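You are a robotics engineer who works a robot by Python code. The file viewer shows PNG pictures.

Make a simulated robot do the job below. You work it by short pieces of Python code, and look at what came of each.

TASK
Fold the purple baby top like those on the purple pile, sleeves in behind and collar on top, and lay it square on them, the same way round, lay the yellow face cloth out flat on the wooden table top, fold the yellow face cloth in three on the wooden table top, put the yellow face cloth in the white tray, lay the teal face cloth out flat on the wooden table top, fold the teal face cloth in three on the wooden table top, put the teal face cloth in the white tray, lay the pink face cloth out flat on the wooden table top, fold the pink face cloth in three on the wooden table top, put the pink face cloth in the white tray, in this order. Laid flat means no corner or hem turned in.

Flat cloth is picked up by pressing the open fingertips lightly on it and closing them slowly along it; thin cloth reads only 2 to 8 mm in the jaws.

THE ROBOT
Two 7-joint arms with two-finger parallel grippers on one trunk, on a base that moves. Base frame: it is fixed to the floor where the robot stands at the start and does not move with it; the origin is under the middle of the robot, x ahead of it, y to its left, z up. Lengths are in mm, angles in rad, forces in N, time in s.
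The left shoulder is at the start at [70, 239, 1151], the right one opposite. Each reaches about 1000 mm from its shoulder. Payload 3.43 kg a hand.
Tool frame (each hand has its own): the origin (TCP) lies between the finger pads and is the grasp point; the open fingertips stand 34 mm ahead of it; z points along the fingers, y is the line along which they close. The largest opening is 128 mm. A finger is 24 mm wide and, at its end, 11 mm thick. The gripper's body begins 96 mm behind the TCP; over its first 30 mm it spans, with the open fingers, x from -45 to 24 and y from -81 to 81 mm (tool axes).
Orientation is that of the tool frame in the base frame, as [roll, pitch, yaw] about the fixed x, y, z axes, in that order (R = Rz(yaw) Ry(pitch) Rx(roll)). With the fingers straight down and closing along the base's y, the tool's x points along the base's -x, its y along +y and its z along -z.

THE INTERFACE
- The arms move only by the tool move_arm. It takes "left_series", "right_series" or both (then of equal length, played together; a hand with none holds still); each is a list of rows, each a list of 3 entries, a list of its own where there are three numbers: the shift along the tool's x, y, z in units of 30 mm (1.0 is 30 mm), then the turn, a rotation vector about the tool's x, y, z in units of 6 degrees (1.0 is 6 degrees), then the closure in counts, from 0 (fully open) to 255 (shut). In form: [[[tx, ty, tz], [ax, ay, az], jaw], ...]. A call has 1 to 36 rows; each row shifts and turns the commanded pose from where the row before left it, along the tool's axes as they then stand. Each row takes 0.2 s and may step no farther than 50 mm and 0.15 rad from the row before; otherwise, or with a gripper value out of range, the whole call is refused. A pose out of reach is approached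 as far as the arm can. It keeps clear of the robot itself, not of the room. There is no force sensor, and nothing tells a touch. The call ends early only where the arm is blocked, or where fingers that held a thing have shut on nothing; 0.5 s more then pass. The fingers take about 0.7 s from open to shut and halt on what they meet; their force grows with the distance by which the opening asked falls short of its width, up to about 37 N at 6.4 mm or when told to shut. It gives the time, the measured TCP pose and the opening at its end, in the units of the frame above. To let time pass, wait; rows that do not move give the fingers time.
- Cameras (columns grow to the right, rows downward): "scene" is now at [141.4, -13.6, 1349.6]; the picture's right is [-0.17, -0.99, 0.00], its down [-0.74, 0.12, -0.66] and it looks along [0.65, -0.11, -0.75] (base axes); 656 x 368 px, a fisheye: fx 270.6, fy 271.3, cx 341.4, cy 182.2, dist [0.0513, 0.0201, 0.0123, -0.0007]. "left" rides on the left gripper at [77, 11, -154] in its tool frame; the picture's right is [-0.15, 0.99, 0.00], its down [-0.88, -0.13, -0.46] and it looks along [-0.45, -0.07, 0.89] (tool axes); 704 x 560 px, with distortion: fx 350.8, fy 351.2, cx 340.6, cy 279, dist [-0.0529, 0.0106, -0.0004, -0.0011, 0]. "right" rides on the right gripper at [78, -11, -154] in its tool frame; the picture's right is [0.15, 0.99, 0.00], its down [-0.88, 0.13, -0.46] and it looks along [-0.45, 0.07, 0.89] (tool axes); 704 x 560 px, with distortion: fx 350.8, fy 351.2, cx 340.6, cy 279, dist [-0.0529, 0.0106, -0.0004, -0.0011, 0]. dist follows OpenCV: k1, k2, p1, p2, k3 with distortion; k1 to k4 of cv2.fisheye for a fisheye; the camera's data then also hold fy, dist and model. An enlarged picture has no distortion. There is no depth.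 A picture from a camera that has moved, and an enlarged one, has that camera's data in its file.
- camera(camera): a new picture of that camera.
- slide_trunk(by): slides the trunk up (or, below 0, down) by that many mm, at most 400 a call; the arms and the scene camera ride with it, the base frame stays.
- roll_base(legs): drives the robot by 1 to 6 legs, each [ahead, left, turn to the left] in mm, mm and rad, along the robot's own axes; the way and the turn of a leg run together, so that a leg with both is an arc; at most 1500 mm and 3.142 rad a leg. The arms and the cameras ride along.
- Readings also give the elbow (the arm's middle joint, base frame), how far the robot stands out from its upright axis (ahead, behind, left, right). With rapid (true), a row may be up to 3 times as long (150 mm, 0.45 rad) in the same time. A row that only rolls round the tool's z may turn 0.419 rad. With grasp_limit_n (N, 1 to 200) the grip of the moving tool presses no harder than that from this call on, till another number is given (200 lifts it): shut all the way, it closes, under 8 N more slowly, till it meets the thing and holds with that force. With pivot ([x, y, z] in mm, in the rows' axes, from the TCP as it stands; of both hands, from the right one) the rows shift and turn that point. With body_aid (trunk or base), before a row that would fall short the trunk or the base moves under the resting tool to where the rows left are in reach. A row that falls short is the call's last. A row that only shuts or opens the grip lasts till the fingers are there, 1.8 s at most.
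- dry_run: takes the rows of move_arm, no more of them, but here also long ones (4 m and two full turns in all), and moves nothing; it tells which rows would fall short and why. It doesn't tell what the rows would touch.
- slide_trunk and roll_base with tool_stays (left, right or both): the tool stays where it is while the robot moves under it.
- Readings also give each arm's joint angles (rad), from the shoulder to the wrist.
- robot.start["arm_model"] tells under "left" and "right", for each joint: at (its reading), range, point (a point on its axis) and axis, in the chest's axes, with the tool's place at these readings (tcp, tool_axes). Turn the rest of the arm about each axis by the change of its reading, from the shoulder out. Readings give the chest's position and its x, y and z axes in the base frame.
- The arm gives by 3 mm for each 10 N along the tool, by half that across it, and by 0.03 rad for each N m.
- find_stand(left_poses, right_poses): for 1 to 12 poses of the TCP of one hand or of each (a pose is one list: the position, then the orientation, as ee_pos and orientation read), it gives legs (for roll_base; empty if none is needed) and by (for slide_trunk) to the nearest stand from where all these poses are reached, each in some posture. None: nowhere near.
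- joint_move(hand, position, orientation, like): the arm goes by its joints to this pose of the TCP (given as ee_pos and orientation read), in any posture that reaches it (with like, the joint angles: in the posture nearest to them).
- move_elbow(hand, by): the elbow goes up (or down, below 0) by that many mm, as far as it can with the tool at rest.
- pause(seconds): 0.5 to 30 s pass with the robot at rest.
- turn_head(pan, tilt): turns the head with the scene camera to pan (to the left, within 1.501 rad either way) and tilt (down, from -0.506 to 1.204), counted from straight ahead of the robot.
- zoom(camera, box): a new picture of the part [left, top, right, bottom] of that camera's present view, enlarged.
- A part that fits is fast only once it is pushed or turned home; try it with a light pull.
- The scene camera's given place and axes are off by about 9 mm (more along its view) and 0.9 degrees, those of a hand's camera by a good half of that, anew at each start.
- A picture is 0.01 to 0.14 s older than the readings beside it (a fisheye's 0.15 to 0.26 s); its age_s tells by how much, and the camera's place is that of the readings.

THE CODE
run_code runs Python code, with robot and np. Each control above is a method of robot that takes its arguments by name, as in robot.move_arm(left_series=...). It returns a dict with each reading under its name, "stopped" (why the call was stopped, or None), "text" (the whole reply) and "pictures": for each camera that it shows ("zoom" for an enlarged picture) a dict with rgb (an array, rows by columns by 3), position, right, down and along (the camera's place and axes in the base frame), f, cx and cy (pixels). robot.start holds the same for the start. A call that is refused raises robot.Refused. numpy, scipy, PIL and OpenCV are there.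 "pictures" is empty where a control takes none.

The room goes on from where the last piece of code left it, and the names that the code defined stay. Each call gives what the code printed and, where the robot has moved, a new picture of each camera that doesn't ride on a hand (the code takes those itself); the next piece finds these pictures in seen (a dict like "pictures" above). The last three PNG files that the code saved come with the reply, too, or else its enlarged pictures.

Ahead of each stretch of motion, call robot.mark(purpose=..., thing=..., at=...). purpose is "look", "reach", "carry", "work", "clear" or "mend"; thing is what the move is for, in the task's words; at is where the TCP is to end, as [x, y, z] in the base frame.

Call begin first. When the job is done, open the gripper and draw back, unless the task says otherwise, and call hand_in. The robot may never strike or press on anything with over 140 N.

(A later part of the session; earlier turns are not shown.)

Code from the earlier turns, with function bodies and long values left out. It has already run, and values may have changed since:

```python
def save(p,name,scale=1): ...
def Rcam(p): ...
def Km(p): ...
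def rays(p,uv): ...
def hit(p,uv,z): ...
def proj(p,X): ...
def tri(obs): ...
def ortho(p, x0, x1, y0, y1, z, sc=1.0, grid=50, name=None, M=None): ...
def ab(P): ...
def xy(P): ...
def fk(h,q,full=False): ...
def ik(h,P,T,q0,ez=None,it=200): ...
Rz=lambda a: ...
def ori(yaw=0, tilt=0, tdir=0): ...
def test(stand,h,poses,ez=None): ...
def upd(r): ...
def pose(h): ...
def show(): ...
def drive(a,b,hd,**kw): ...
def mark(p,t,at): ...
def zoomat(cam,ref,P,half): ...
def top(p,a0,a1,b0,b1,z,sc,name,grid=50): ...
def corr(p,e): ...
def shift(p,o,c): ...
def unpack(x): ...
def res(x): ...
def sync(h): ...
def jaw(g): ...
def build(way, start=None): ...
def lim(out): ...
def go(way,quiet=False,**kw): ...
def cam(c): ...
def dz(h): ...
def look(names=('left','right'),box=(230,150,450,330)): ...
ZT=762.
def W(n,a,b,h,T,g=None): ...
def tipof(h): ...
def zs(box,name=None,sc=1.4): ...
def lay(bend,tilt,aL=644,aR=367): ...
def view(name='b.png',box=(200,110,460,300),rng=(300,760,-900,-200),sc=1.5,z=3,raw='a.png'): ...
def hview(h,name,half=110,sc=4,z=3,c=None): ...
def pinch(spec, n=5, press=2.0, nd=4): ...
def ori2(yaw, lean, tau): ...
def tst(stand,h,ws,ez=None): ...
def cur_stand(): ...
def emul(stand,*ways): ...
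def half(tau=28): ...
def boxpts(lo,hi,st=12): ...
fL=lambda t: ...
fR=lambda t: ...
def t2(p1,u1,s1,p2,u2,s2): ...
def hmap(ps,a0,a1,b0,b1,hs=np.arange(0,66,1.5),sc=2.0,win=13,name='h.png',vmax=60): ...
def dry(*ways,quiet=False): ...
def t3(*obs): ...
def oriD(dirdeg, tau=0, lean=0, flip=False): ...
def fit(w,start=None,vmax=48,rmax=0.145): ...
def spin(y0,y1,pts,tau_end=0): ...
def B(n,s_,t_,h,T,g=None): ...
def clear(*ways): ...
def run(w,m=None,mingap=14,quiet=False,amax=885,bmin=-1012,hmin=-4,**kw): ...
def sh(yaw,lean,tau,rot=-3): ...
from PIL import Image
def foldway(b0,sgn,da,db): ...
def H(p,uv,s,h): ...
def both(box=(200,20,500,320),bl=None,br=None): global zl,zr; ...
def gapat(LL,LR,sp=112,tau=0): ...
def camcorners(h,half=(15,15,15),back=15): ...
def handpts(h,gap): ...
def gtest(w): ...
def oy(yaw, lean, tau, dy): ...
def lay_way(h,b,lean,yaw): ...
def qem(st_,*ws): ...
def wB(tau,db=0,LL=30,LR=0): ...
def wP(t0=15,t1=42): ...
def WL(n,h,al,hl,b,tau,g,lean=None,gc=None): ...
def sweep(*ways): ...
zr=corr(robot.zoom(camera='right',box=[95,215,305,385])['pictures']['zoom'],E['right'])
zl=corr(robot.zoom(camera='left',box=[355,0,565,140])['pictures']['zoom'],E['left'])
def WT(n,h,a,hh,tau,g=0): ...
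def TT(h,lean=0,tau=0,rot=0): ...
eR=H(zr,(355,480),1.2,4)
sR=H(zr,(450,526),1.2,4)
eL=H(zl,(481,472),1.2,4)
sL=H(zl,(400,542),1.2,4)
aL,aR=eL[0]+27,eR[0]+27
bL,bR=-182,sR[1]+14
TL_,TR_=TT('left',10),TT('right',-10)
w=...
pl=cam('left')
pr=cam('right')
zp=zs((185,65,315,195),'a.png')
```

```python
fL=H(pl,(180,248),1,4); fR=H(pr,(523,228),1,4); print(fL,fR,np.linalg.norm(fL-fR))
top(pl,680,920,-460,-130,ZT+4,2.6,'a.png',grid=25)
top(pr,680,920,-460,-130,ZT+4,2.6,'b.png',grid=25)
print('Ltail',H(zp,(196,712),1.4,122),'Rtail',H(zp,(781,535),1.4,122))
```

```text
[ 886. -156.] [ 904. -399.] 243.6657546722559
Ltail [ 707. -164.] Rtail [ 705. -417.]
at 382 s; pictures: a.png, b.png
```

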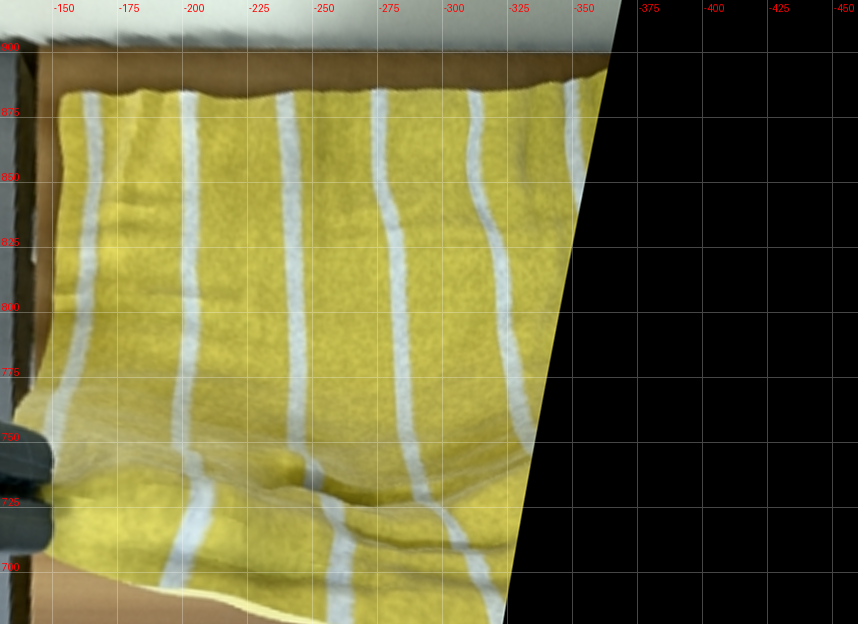

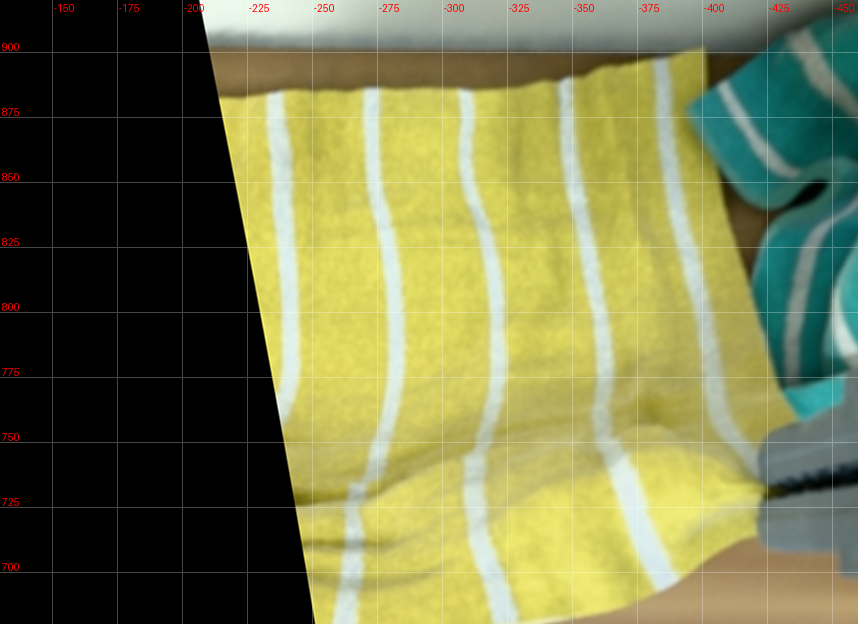

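```python
bL,bR=-210,-443
def two(rows,bL,bR,lean=0):
    "rows: n,a,h,tau,gap[,db]"
    o={'left':[],'right':[]}
    for r_ in rows:
        n,a,h,tau,g=r_[:5]; db=r_[5] if len(r_)>5 else 0
        aL,aR=(a if isinstance(a,tuple) else (a,a))
        o['left'].append(W(n,aL,bL+db,h,TT('left',lean,tau),g)); o['right'].append(W(n,aR,bR+db,h,TT('right',-lean,tau),g))
    return o
w=two([(3,655,180,10,0,22),(3,580,150,14,0,0),(3,500,85,12,0),(3,435,25,5,0),(2,408,5,0,0),(1,406,2.0,0,0)],bL,bR,2)
r=run(w,('work','yellow face cloth',(406,-326,36)))
pl=cam('left'); pr=cam('right')
Image.fromarray(np.hstack([pl['rgb'],pr['rgb']])).save('c.png')
view(box=(190,125,370,305),rng=(340,720,-520,-140),sc=2.2,z=4)
```

```text
hand gap min 35 at row 3; max a 787, min b -508, min h 1.6
dry (x1): every row is in reach
t 385.1 stop None stand [  10.  -208.5] hd 26.6 chest z 1150.6
left [ 405.4 -209.9  801.6] z-ax [0.01, -0.04, -1.0] y-ax [-1.0, -0.0, -0.01] gap 3.1 elbow [ 558.6   99.  1061. ] q [1.33, 0.63, -1.71, 2.44, -1.94, 1.51, 0.58]
right [ 405.5 -445.1  801.1] z-ax [0.01, 0.03, -1.0] y-ax [1.0, -0.0, 0.01] gap 2.9 elbow [ 329.5 -731.1 1217. ] q [1.78, 0.43, -2.19, 2.2, -1.74, 1.0, -0.13]
  dev left [-0.6 -1.1  3.6] rot 0.011 gap 3.1
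  dev right [-0.5 -0.9  3.1] rot 0.006 gap 2.9
at 385 s; pictures: scene, c.png, a.png, b.png
```

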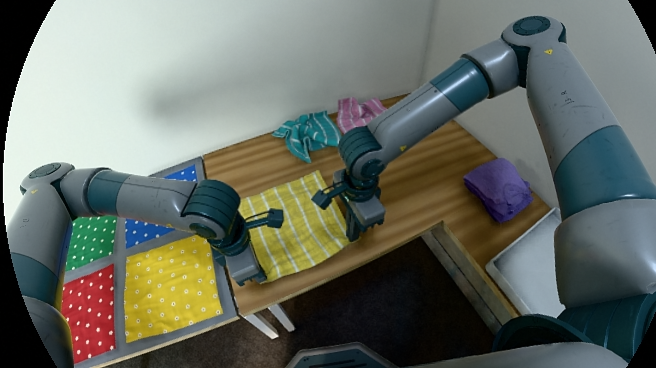

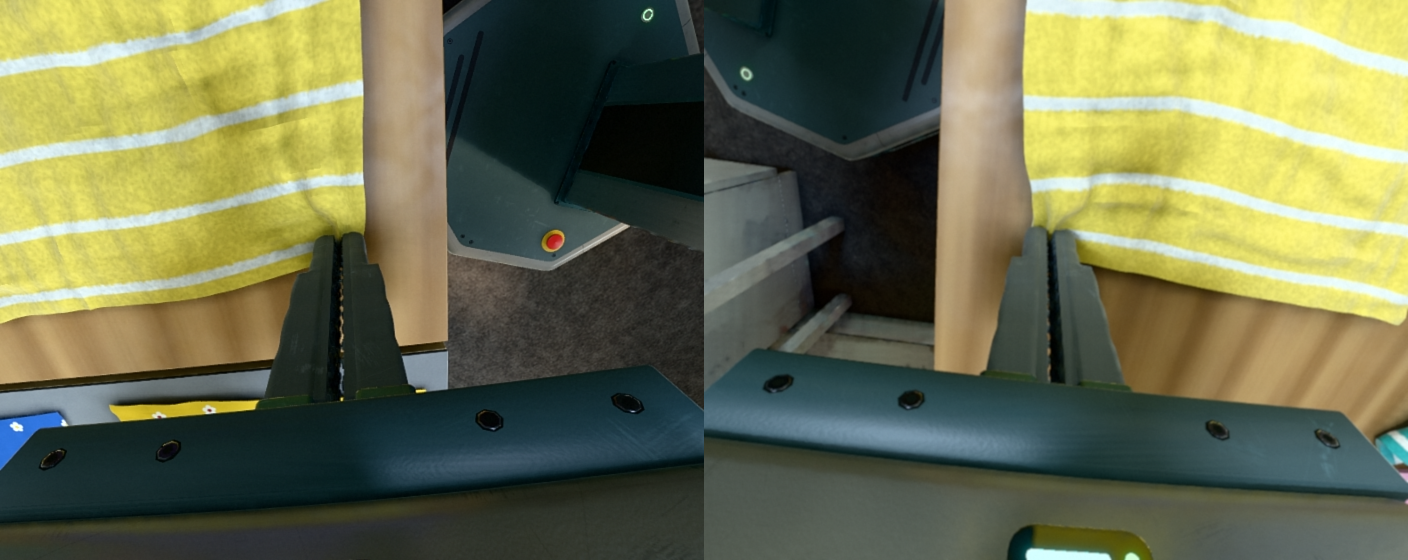

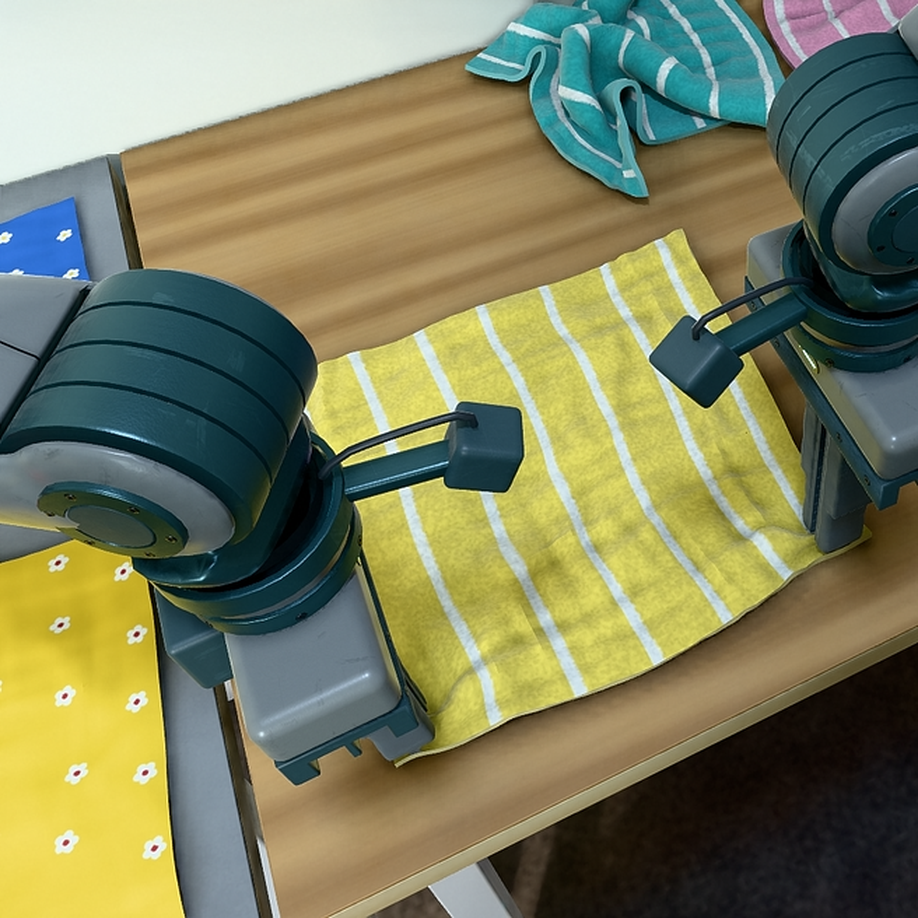

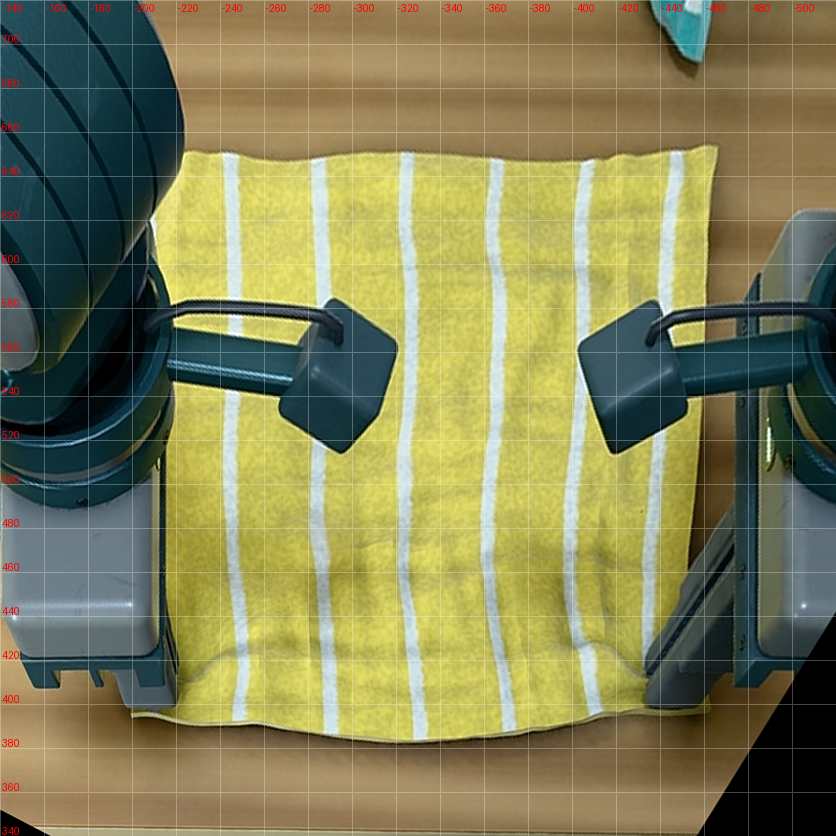

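```python
w=two([(4,393,4.0,0,28),(2,396,45,0,30),(6,622,62,0,30)],bL,bR,2)
w['left'][-1]=W(6,622,-206,62,TT('left',2),30); w['right'][-1]=W(6,624,-450,62,TT('right',-2),30)
r=run(w,('clear','yellow face cloth',(622,-328,96)))
pl=cam('left'); pr=cam('right')
Image.fromarray(np.hstack([pl['rgb'],pr['rgb']])).save('c.png')
view(box=(190,125,370,305),rng=(340,720,-520,-140),sc=2.2,z=4)
```

```text
hand gap min 35 at row 0; max a 705, min b -515, min h 1.6
dry (x1): every row is in reach
t 388.8 stop None stand [   9.8 -208.5] hd 26.6 chest z 1152.1
left [ 621.  -205.5  858.2] z-ax [-0.0, -0.04, -1.0] y-ax [-1.0, -0.0, 0.0] gap 31.0 elbow [ 557.2  135.8 1123. ] q [1.49, 0.73, -1.61, 1.9, -1.66, 1.47, -0.08]
right [ 622.1 -452.3  858.2] z-ax [0.0, 0.03, -1.0] y-ax [1.0, -0.0, 0.0] gap 30.8 elbow [ 375.5 -665.4 1215. ] q [1.75, 0.25, -2.02, 1.46, -1.32, 1.16, -0.77]
  dev left [-1.  -0.7  0.2] rot 0.002 gap 31.0
  dev right [-1.9 -1.1  0.2] rot 0.003 gap 30.8
at 389 s; pictures: scene, c.png, a.png, b.png
```

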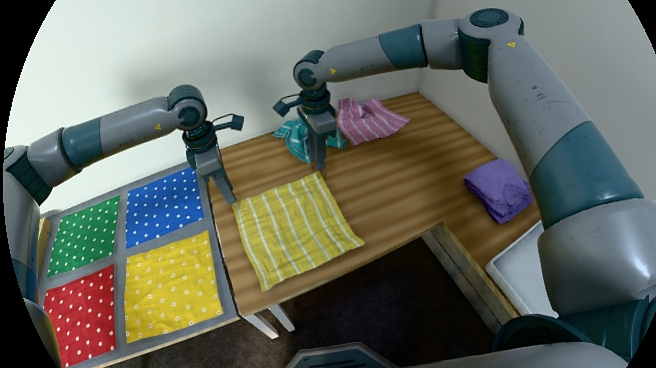

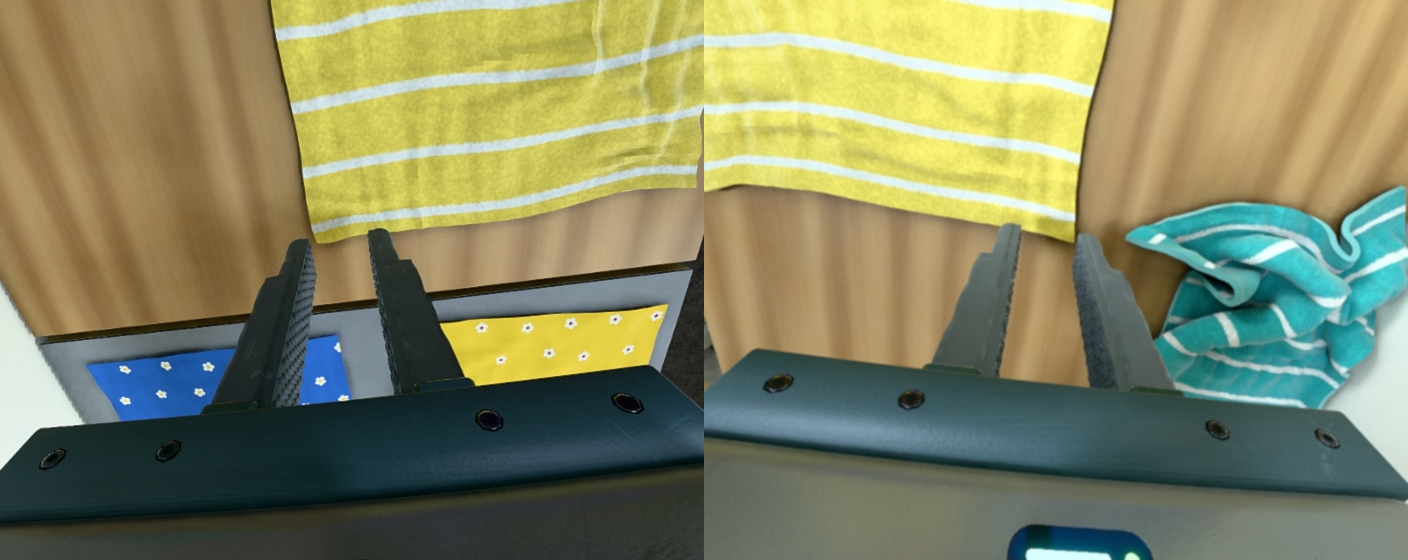

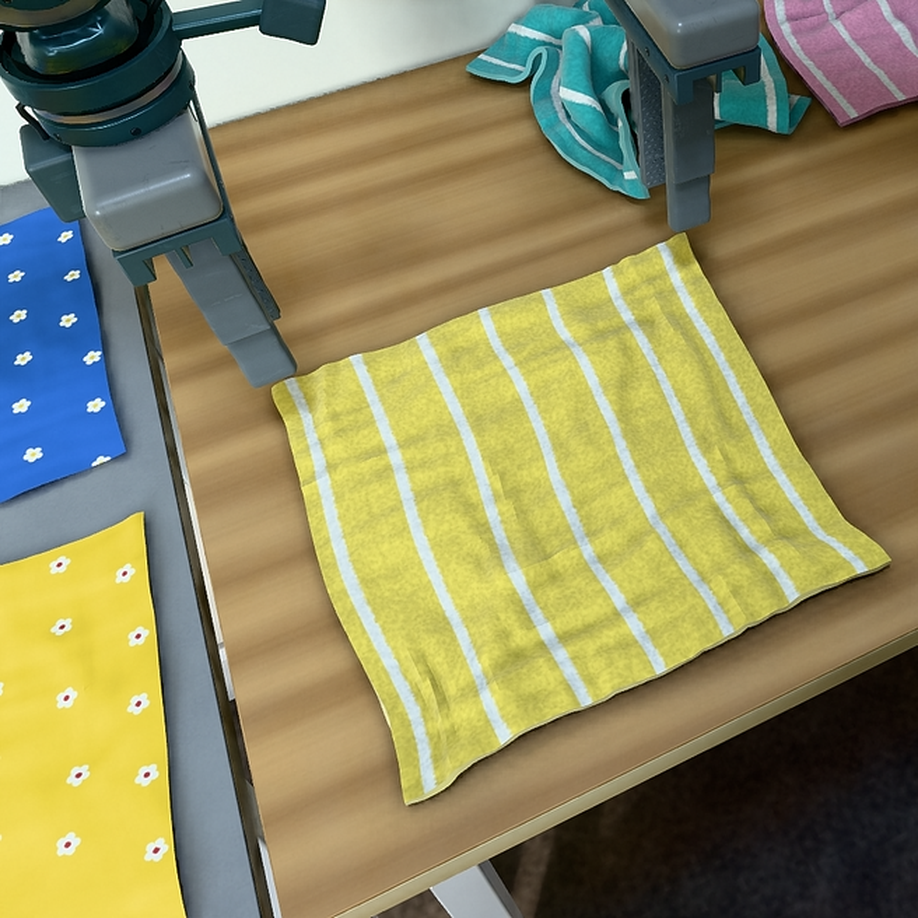

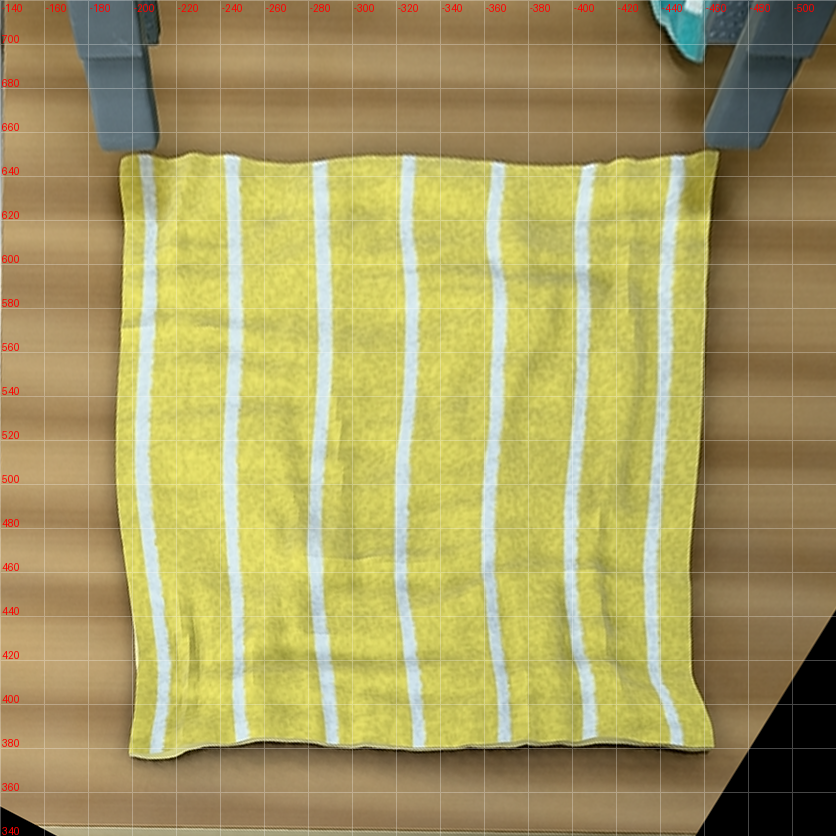

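```python
print(H(pl,(316,243),1,4),H(pr,(371,242),1,4))
robot.pause(seconds=1.0)
bL,bR=-209,-452
e=(648,650)
def A(d): return (e[0]+d,e[1]+d)
wp=two([(3,A(-23),4.0,0,26),(5,A(-34),1.2,0,0),(1,A(-34),1.2,0,0)],bL,bR,2)
wf=two([(2,A(-54),26,8,0),(2,A(-80),50,20,0),(2,A(-106),55,32,0),(2,A(-128),42,43,0),(2,A(-137),22,48,0)],bL,bR,2)
print(dry(wp,wf))
```

```text
[ 642. -194.] [ 647. -467.]
dry (x1): left hand would fall short: row 17 (row 17: joint 4 at its end (1 is at the shoulder); short by 9.0 mm and 0.052 rad; another posture of the arm reaches the last pose; with body_aid the robot looks for a place from which the rows are in reach)
right hand would fall short: row 19 (row 19: joint 5 at its end (1 is at the shoulder); short by 9.0 mm and 0.035 rad; another posture of the arm reaches the last pose; with body_aid the robot looks for a place from which the rows are in reach)
False
at 390 s; pictures: scene
```

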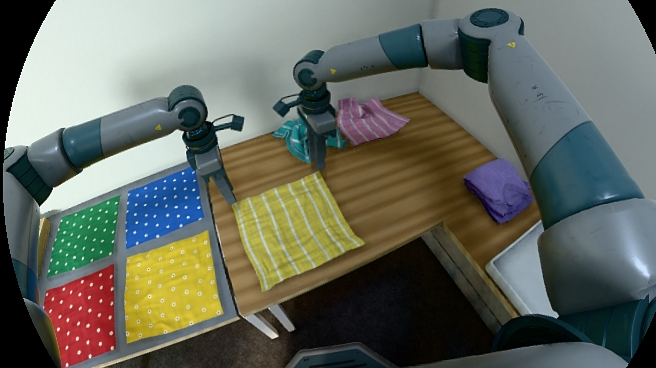

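```python
e=(642.5,646.5)
wp=two([(3,A(-23),4.0,0,26),(5,A(-34),1.2,0,0),(1,A(-34),1.2,0,0)],bL,bR,2)
for te in (42,38,34):
    wf=two([(2,A(-54),26,6,0),(2,A(-80),50,te*.35,0),(2,A(-106),55,te*.6,0),(2,A(-128),42,te*.82,0),(2,A(-137),22,te,0),(2,A(-137),22,te,24),(3,A(-160),55,te*.6,26)],bL,bR,2)
    print(te,dry(wp,wf))
```

```text
dry (x1): left hand would fall short: row 18, 22 (row 18: joint 4 at its end (1 is at the shoulder); short by 14.0 mm and 0.07 rad; the last pose is in reach with the trunk moved by 50.0 mm; with body_aid the robot looks for a place from which the rows are in reach)
42 False
dry (x1): left hand would fall short: row 22, 23, 24 (row 22: joint 4 at its end (1 is at the shoulder); short by 10.0 mm and 0.07 rad; the last pose is in reach with the trunk moved by 50.0 mm; with body_aid the robot looks for a place from which the rows are in reach)
38 False
dry (x1): every row is in reach
34 True
at 390 s; pictures: scene
```

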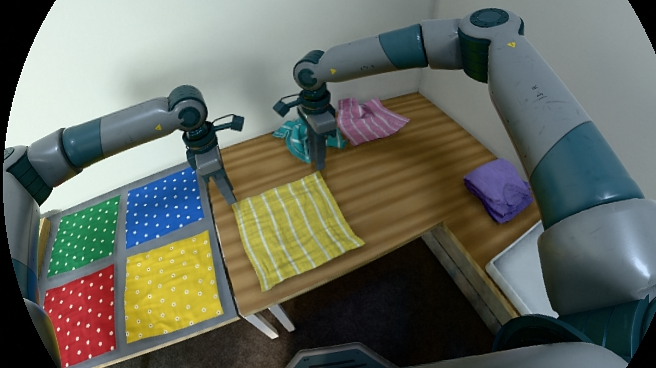

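```python
r=run(wp,('reach','yellow face cloth',(610,-330,36)))
both(bl=(230,130,450,330),br=(230,130,450,330))
```

```text
hand gap min 45 at row 3; max a 705, min b -517, min h 0.8
dry (x1): every row is in reach
t 391.7 stop None stand [   9.8 -208.5] hd 26.6 chest z 1153.2
left [ 608.3 -208.6  798.1] z-ax [-0.0, -0.04, -1.0] y-ax [-1.0, -0.0, 0.0] gap 0.7 elbow [ 554.4  131.5 1090. ] q [1.39, 0.71, -1.65, 1.89, -1.76, 1.4, -0.05]
right [ 611.6 -454.5  798.2] z-ax [0.01, 0.03, -1.0] y-ax [1.0, -0.0, 0.01] gap 0.2 elbow [ 379.7 -664.  1184.1] q [1.68, 0.24, -2.09, 1.47, -1.38, 1.08, -0.74]
  dev left [-0.2 -0.8  0.9] rot 0.003 gap 0.7
  dev right [-0.9 -1.3  1. ] rot 0.007 gap 0.2
at 392 s; pictures: scene, b.png, c.png
```

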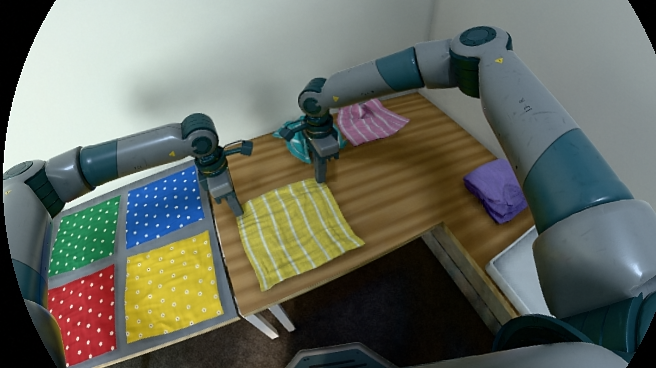

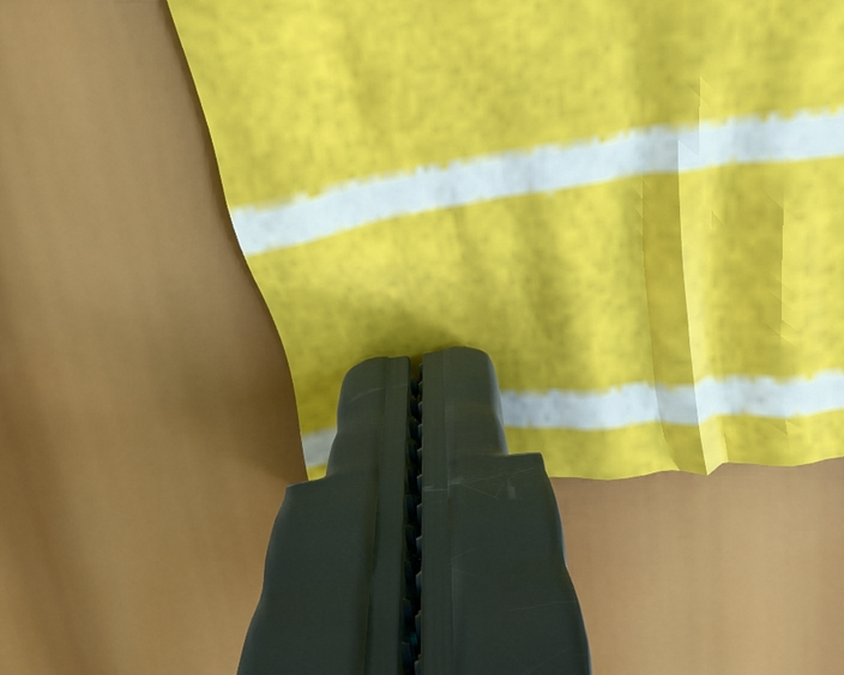

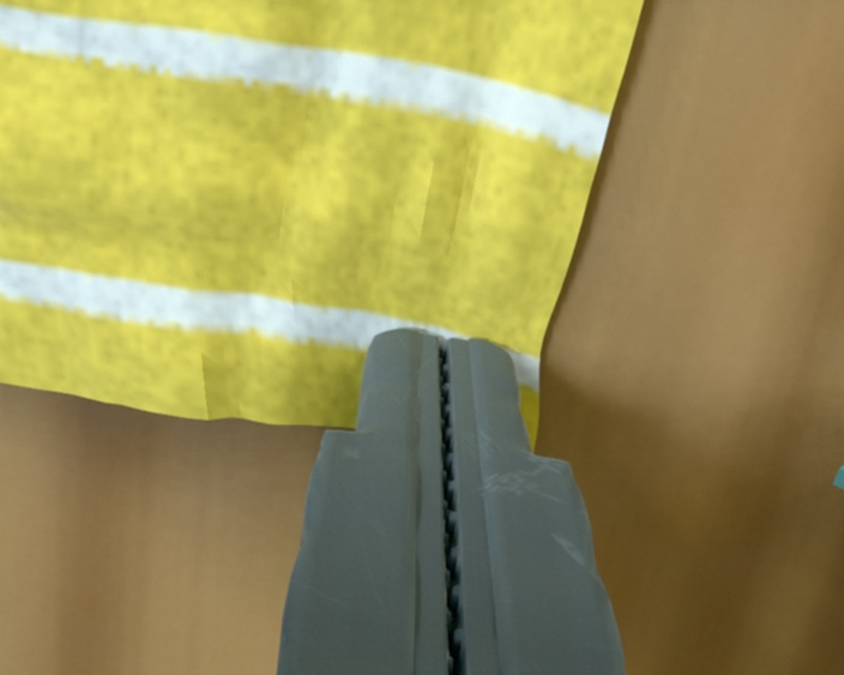

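```python
w=two([(1,A(-34),14,0,0),(2,A(-31),22,0,34)],bL,bR,2)
r=run(w,('mend','yellow face cloth',(613,-330,56)),quiet=True)
pl=cam('left'); pr=cam('right')
top(pl,500,680,-330,-170,ZT+3,4,'a.png',grid=20)
top(pr,500,680,-490,-330,ZT+3,4,'b.png',grid=20)
zp=zs((190,125,370,305),'c.png')
```

```text
hand gap min 45 at row 0; max a 696, min b -517, min h 0.8
dry (x1): every row is in reach
  dev left [-0.8 -0.7 -0.2] rot 0.006 gap 34.1
  dev right [-1.9 -1.5  0.2] rot 0.006 gap 33.7
at 393 s; pictures: scene, a.png, b.png, c.png
```

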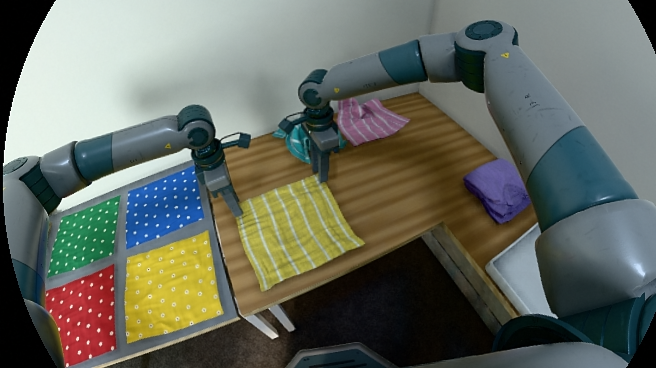

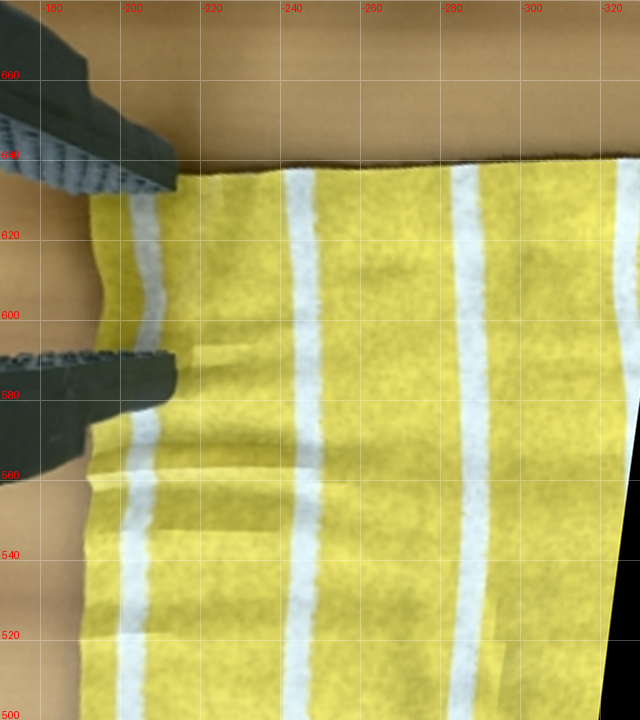

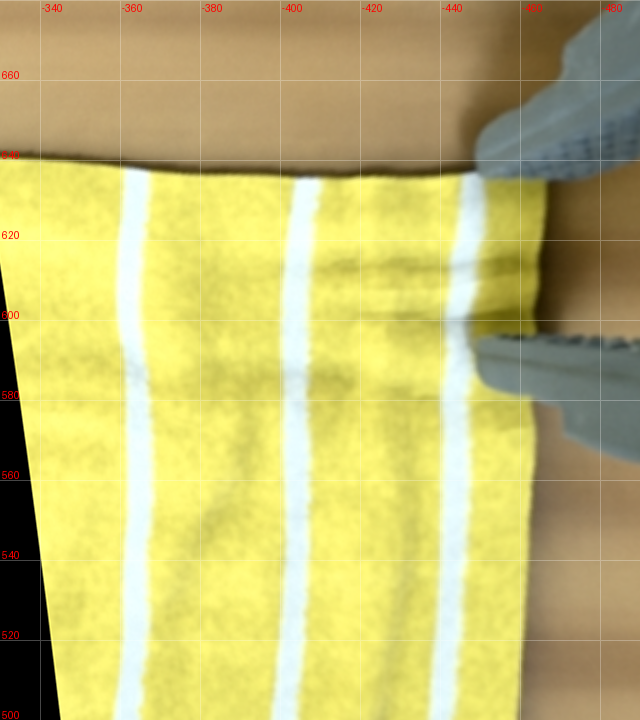

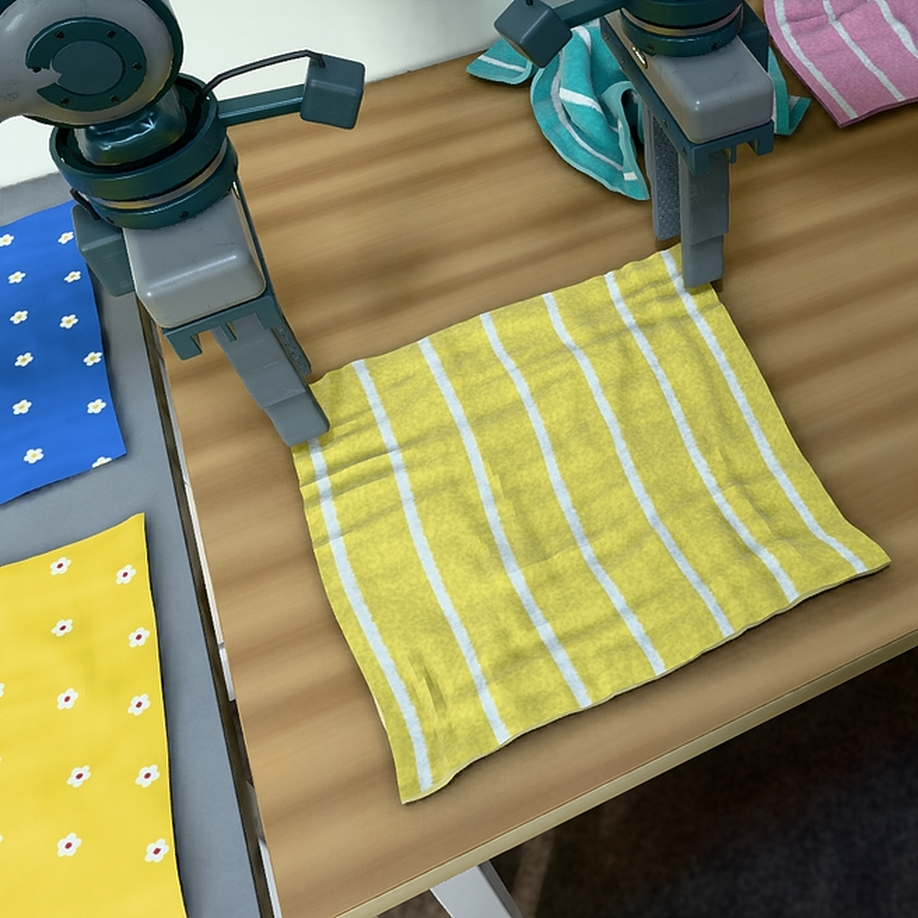

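```python
e=(636.5,637.5)
wp=two([(2,A(-28),0.5,0,36),(1,A(-28),-0.5,0,36),(6,A(-28),-0.5,0,0),(1,A(-28),-0.5,0,0)],bL,bR+1,2)
r=run(wp,('reach','yellow face cloth',(609,-330,34)))
both(bl=(200,100,480,330),br=(200,100,480,330))
zp=zs((190,125,370,305),'a.png')
```

```text
hand gap min 44 at row 2; max a 696, min b -517, min h -0.9
dry (x1): every row is in reach
t 400.0 stop None stand [   9.8 -208.5] hd 26.6 chest z 1153.2
left [ 607.3 -209.1  797.7] z-ax [0.0, -0.04, -1.0] y-ax [-1.0, -0.0, -0.0] gap 6.6 elbow [ 554.4  131.5 1088. ] q [1.39, 0.71, -1.64, 1.9, -1.77, 1.4, -0.05]
right [ 607.5 -453.6  797.7] z-ax [0.0, 0.04, -1.0] y-ax [1.0, -0.0, 0.0] gap 5.9 elbow [ 377.6 -667.5 1183. ] q [1.68, 0.26, -2.08, 1.48, -1.39, 1.07, -0.73]
  dev left [-1.2 -1.3  2.2] rot 0.005 gap 6.6
  dev right [-2.  -1.4  2.2] rot 0.004 gap 5.9
at 400 s; pictures: scene, b.png, c.png, a.png
```

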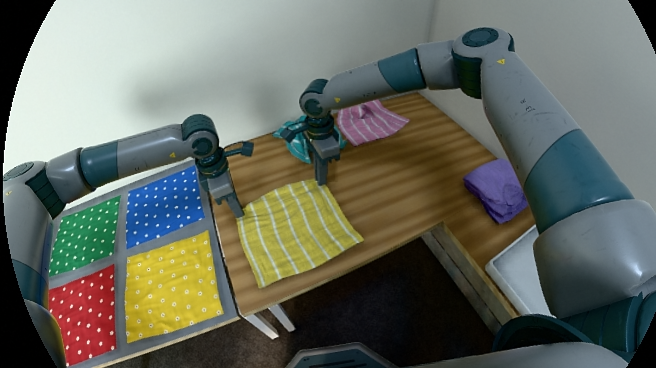

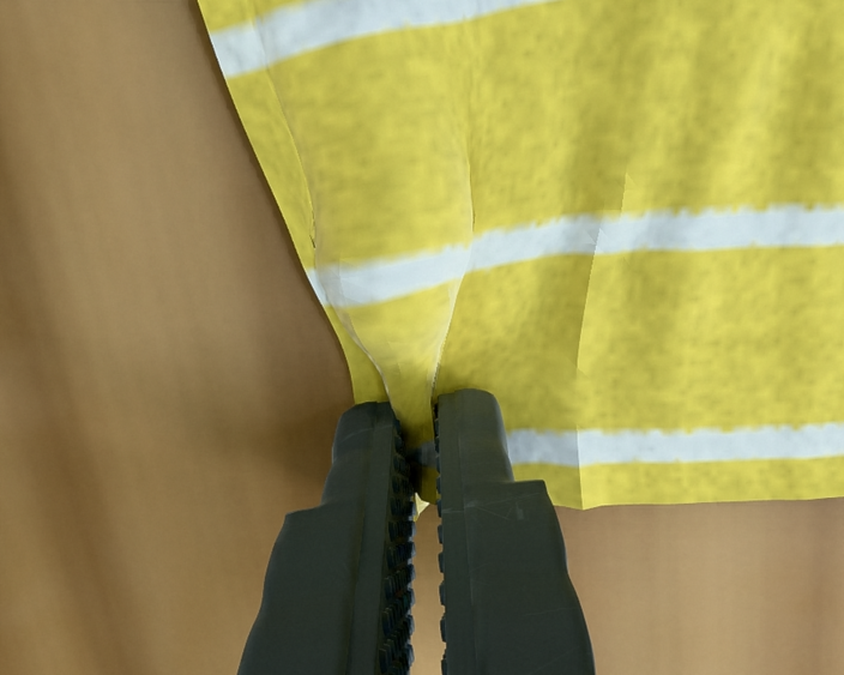

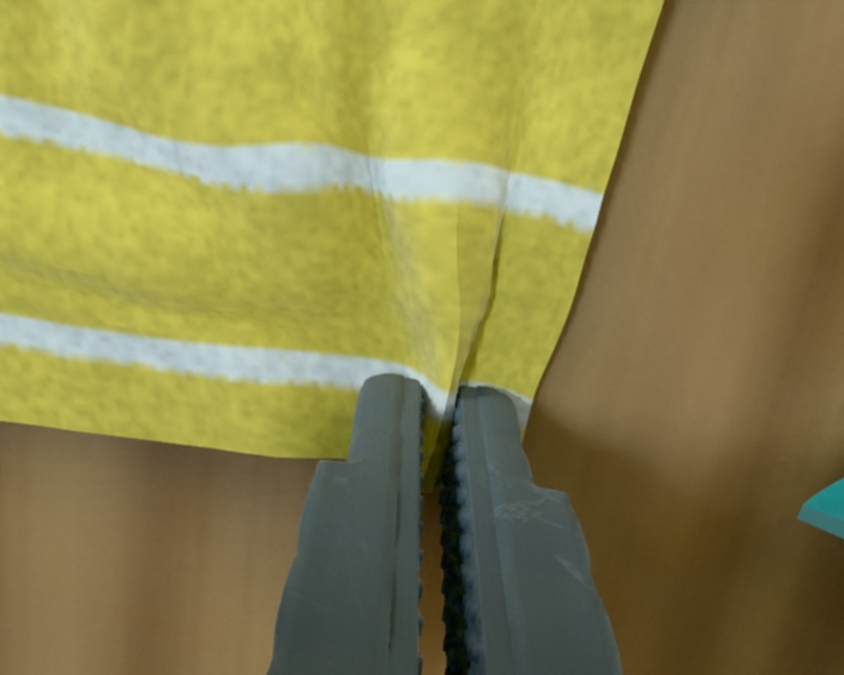

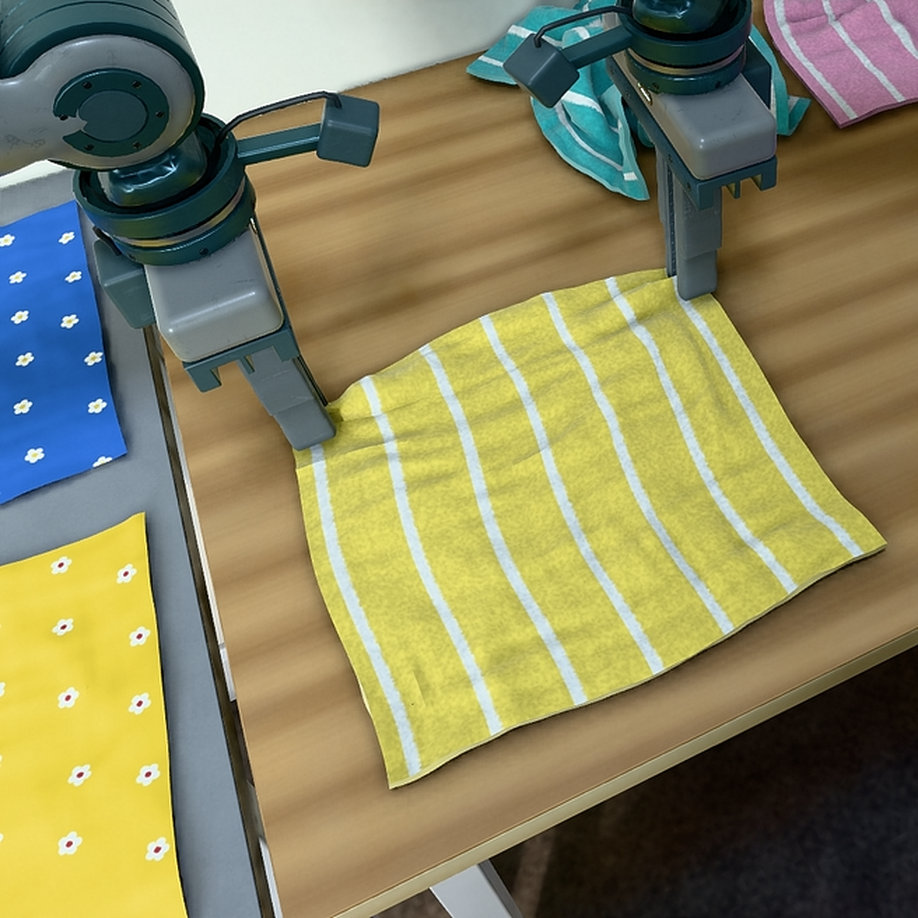

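```python
bR=-451
wf=two([(2,585,28,6,0),(2,555,50,14,0),(2,525,52,24,0),(2,503,36,33,0)],bL,bR,2)
r=run(wf,('work','yellow face cloth',(485,-330,64)))
both(bl=(150,0,560,330),br=(130,0,540,330))
zp=zs((215,150,375,300),'a.png')
```

```text
hand gap min 44 at row 2; max a 690, min b -516, min h -0.9
dry (x1): left hand would fall short: row 8 (row 8: joint 4 at its end (1 is at the shoulder); short by 4.0 mm and 0.017 rad; the last pose is in reach with the trunk moved by 50.0 mm; with body_aid the robot looks for a place from which the rows are in reach)
NOT RUN
at 400 s; pictures: scene, b.png, c.png, a.png
```

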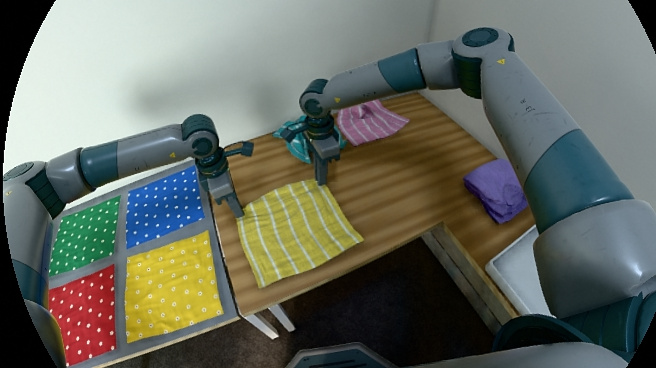

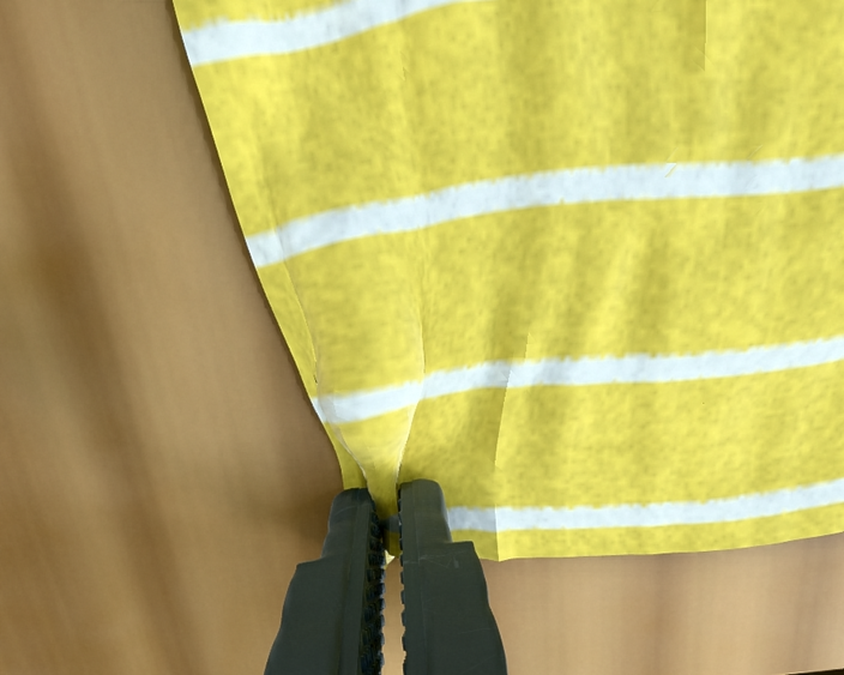

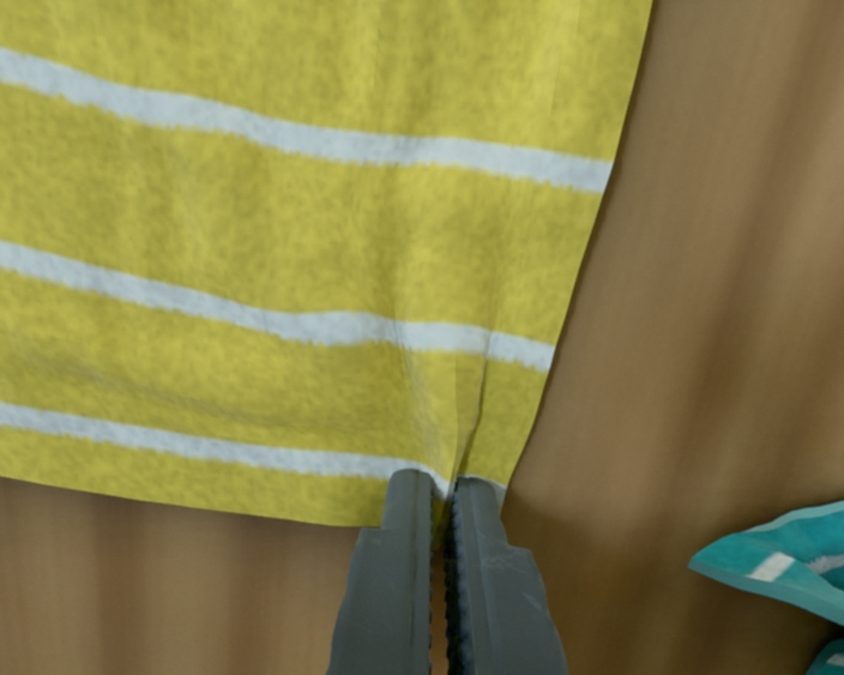

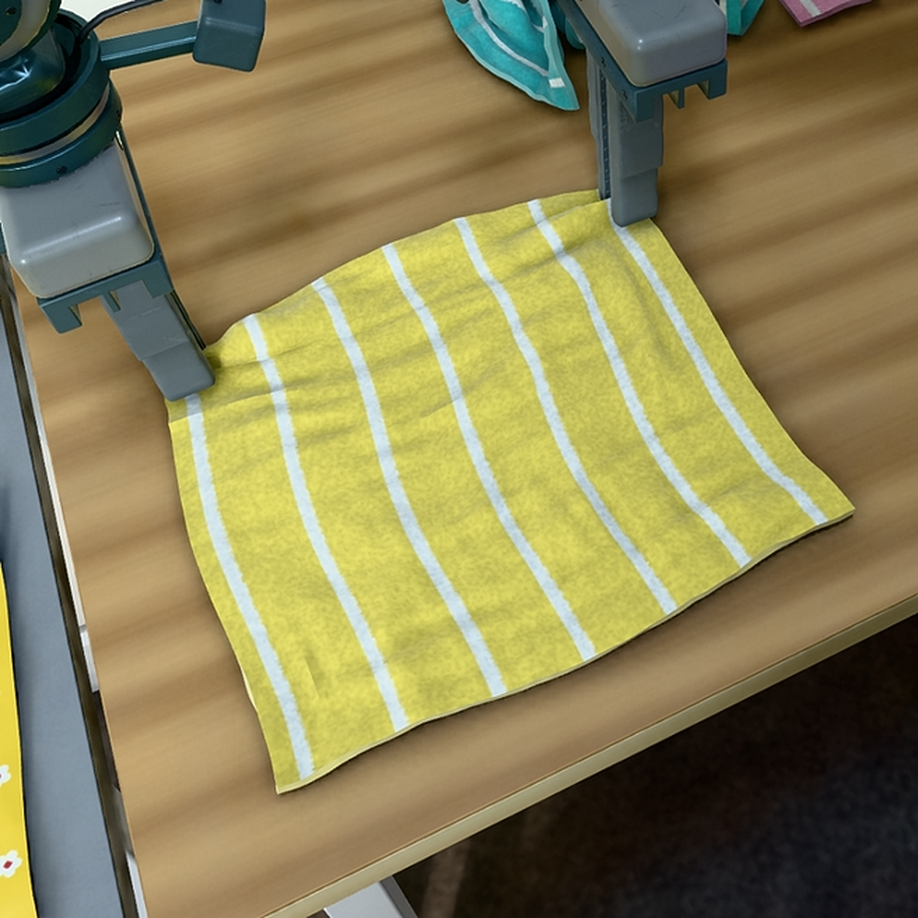

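```python
wf=two([(2,585,28,5,0),(2,555,50,12,0),(2,526,50,20,0),(2,505,32,28,0)],bL,bR,2)
r=run(wf,('work','yellow face cloth',(489,-330,62)))
both(bl=(150,0,560,330),br=(130,0,540,330))
zp=zs((215,150,375,300),'a.png')
```

```text
hand gap min 44 at row 2; max a 690, min b -516, min h -0.9
dry (x1): every row is in reach
t 403.0 stop None stand [   9.8 -208.5] hd 26.6 chest z 1151.2
left [ 487.5 -209.4  824.3] z-ax [0.47, -0.03, -0.88] y-ax [-0.88, 0.0, -0.47] gap 5.5 elbow [ 566.4   74.2 1069. ] q [1.37, 0.57, -1.81, 2.49, -2.35, 1.79, 0.66]
right [ 488.  -453.   824.2] z-ax [0.47, 0.03, -0.88] y-ax [0.88, 0.0, 0.47] gap 3.5 elbow [ 317.5 -748.8 1200. ] q [1.74, 0.48, -2.17, 2.28, -2.37, 1.07, 0.18]
  dev left [-1.6 -1.6  0.3] rot 0.003 gap 5.5
  dev right [-1.1 -0.9  0.2] rot 0.004 gap 3.5
at 403 s; pictures: scene, b.png, c.png, a.png
```

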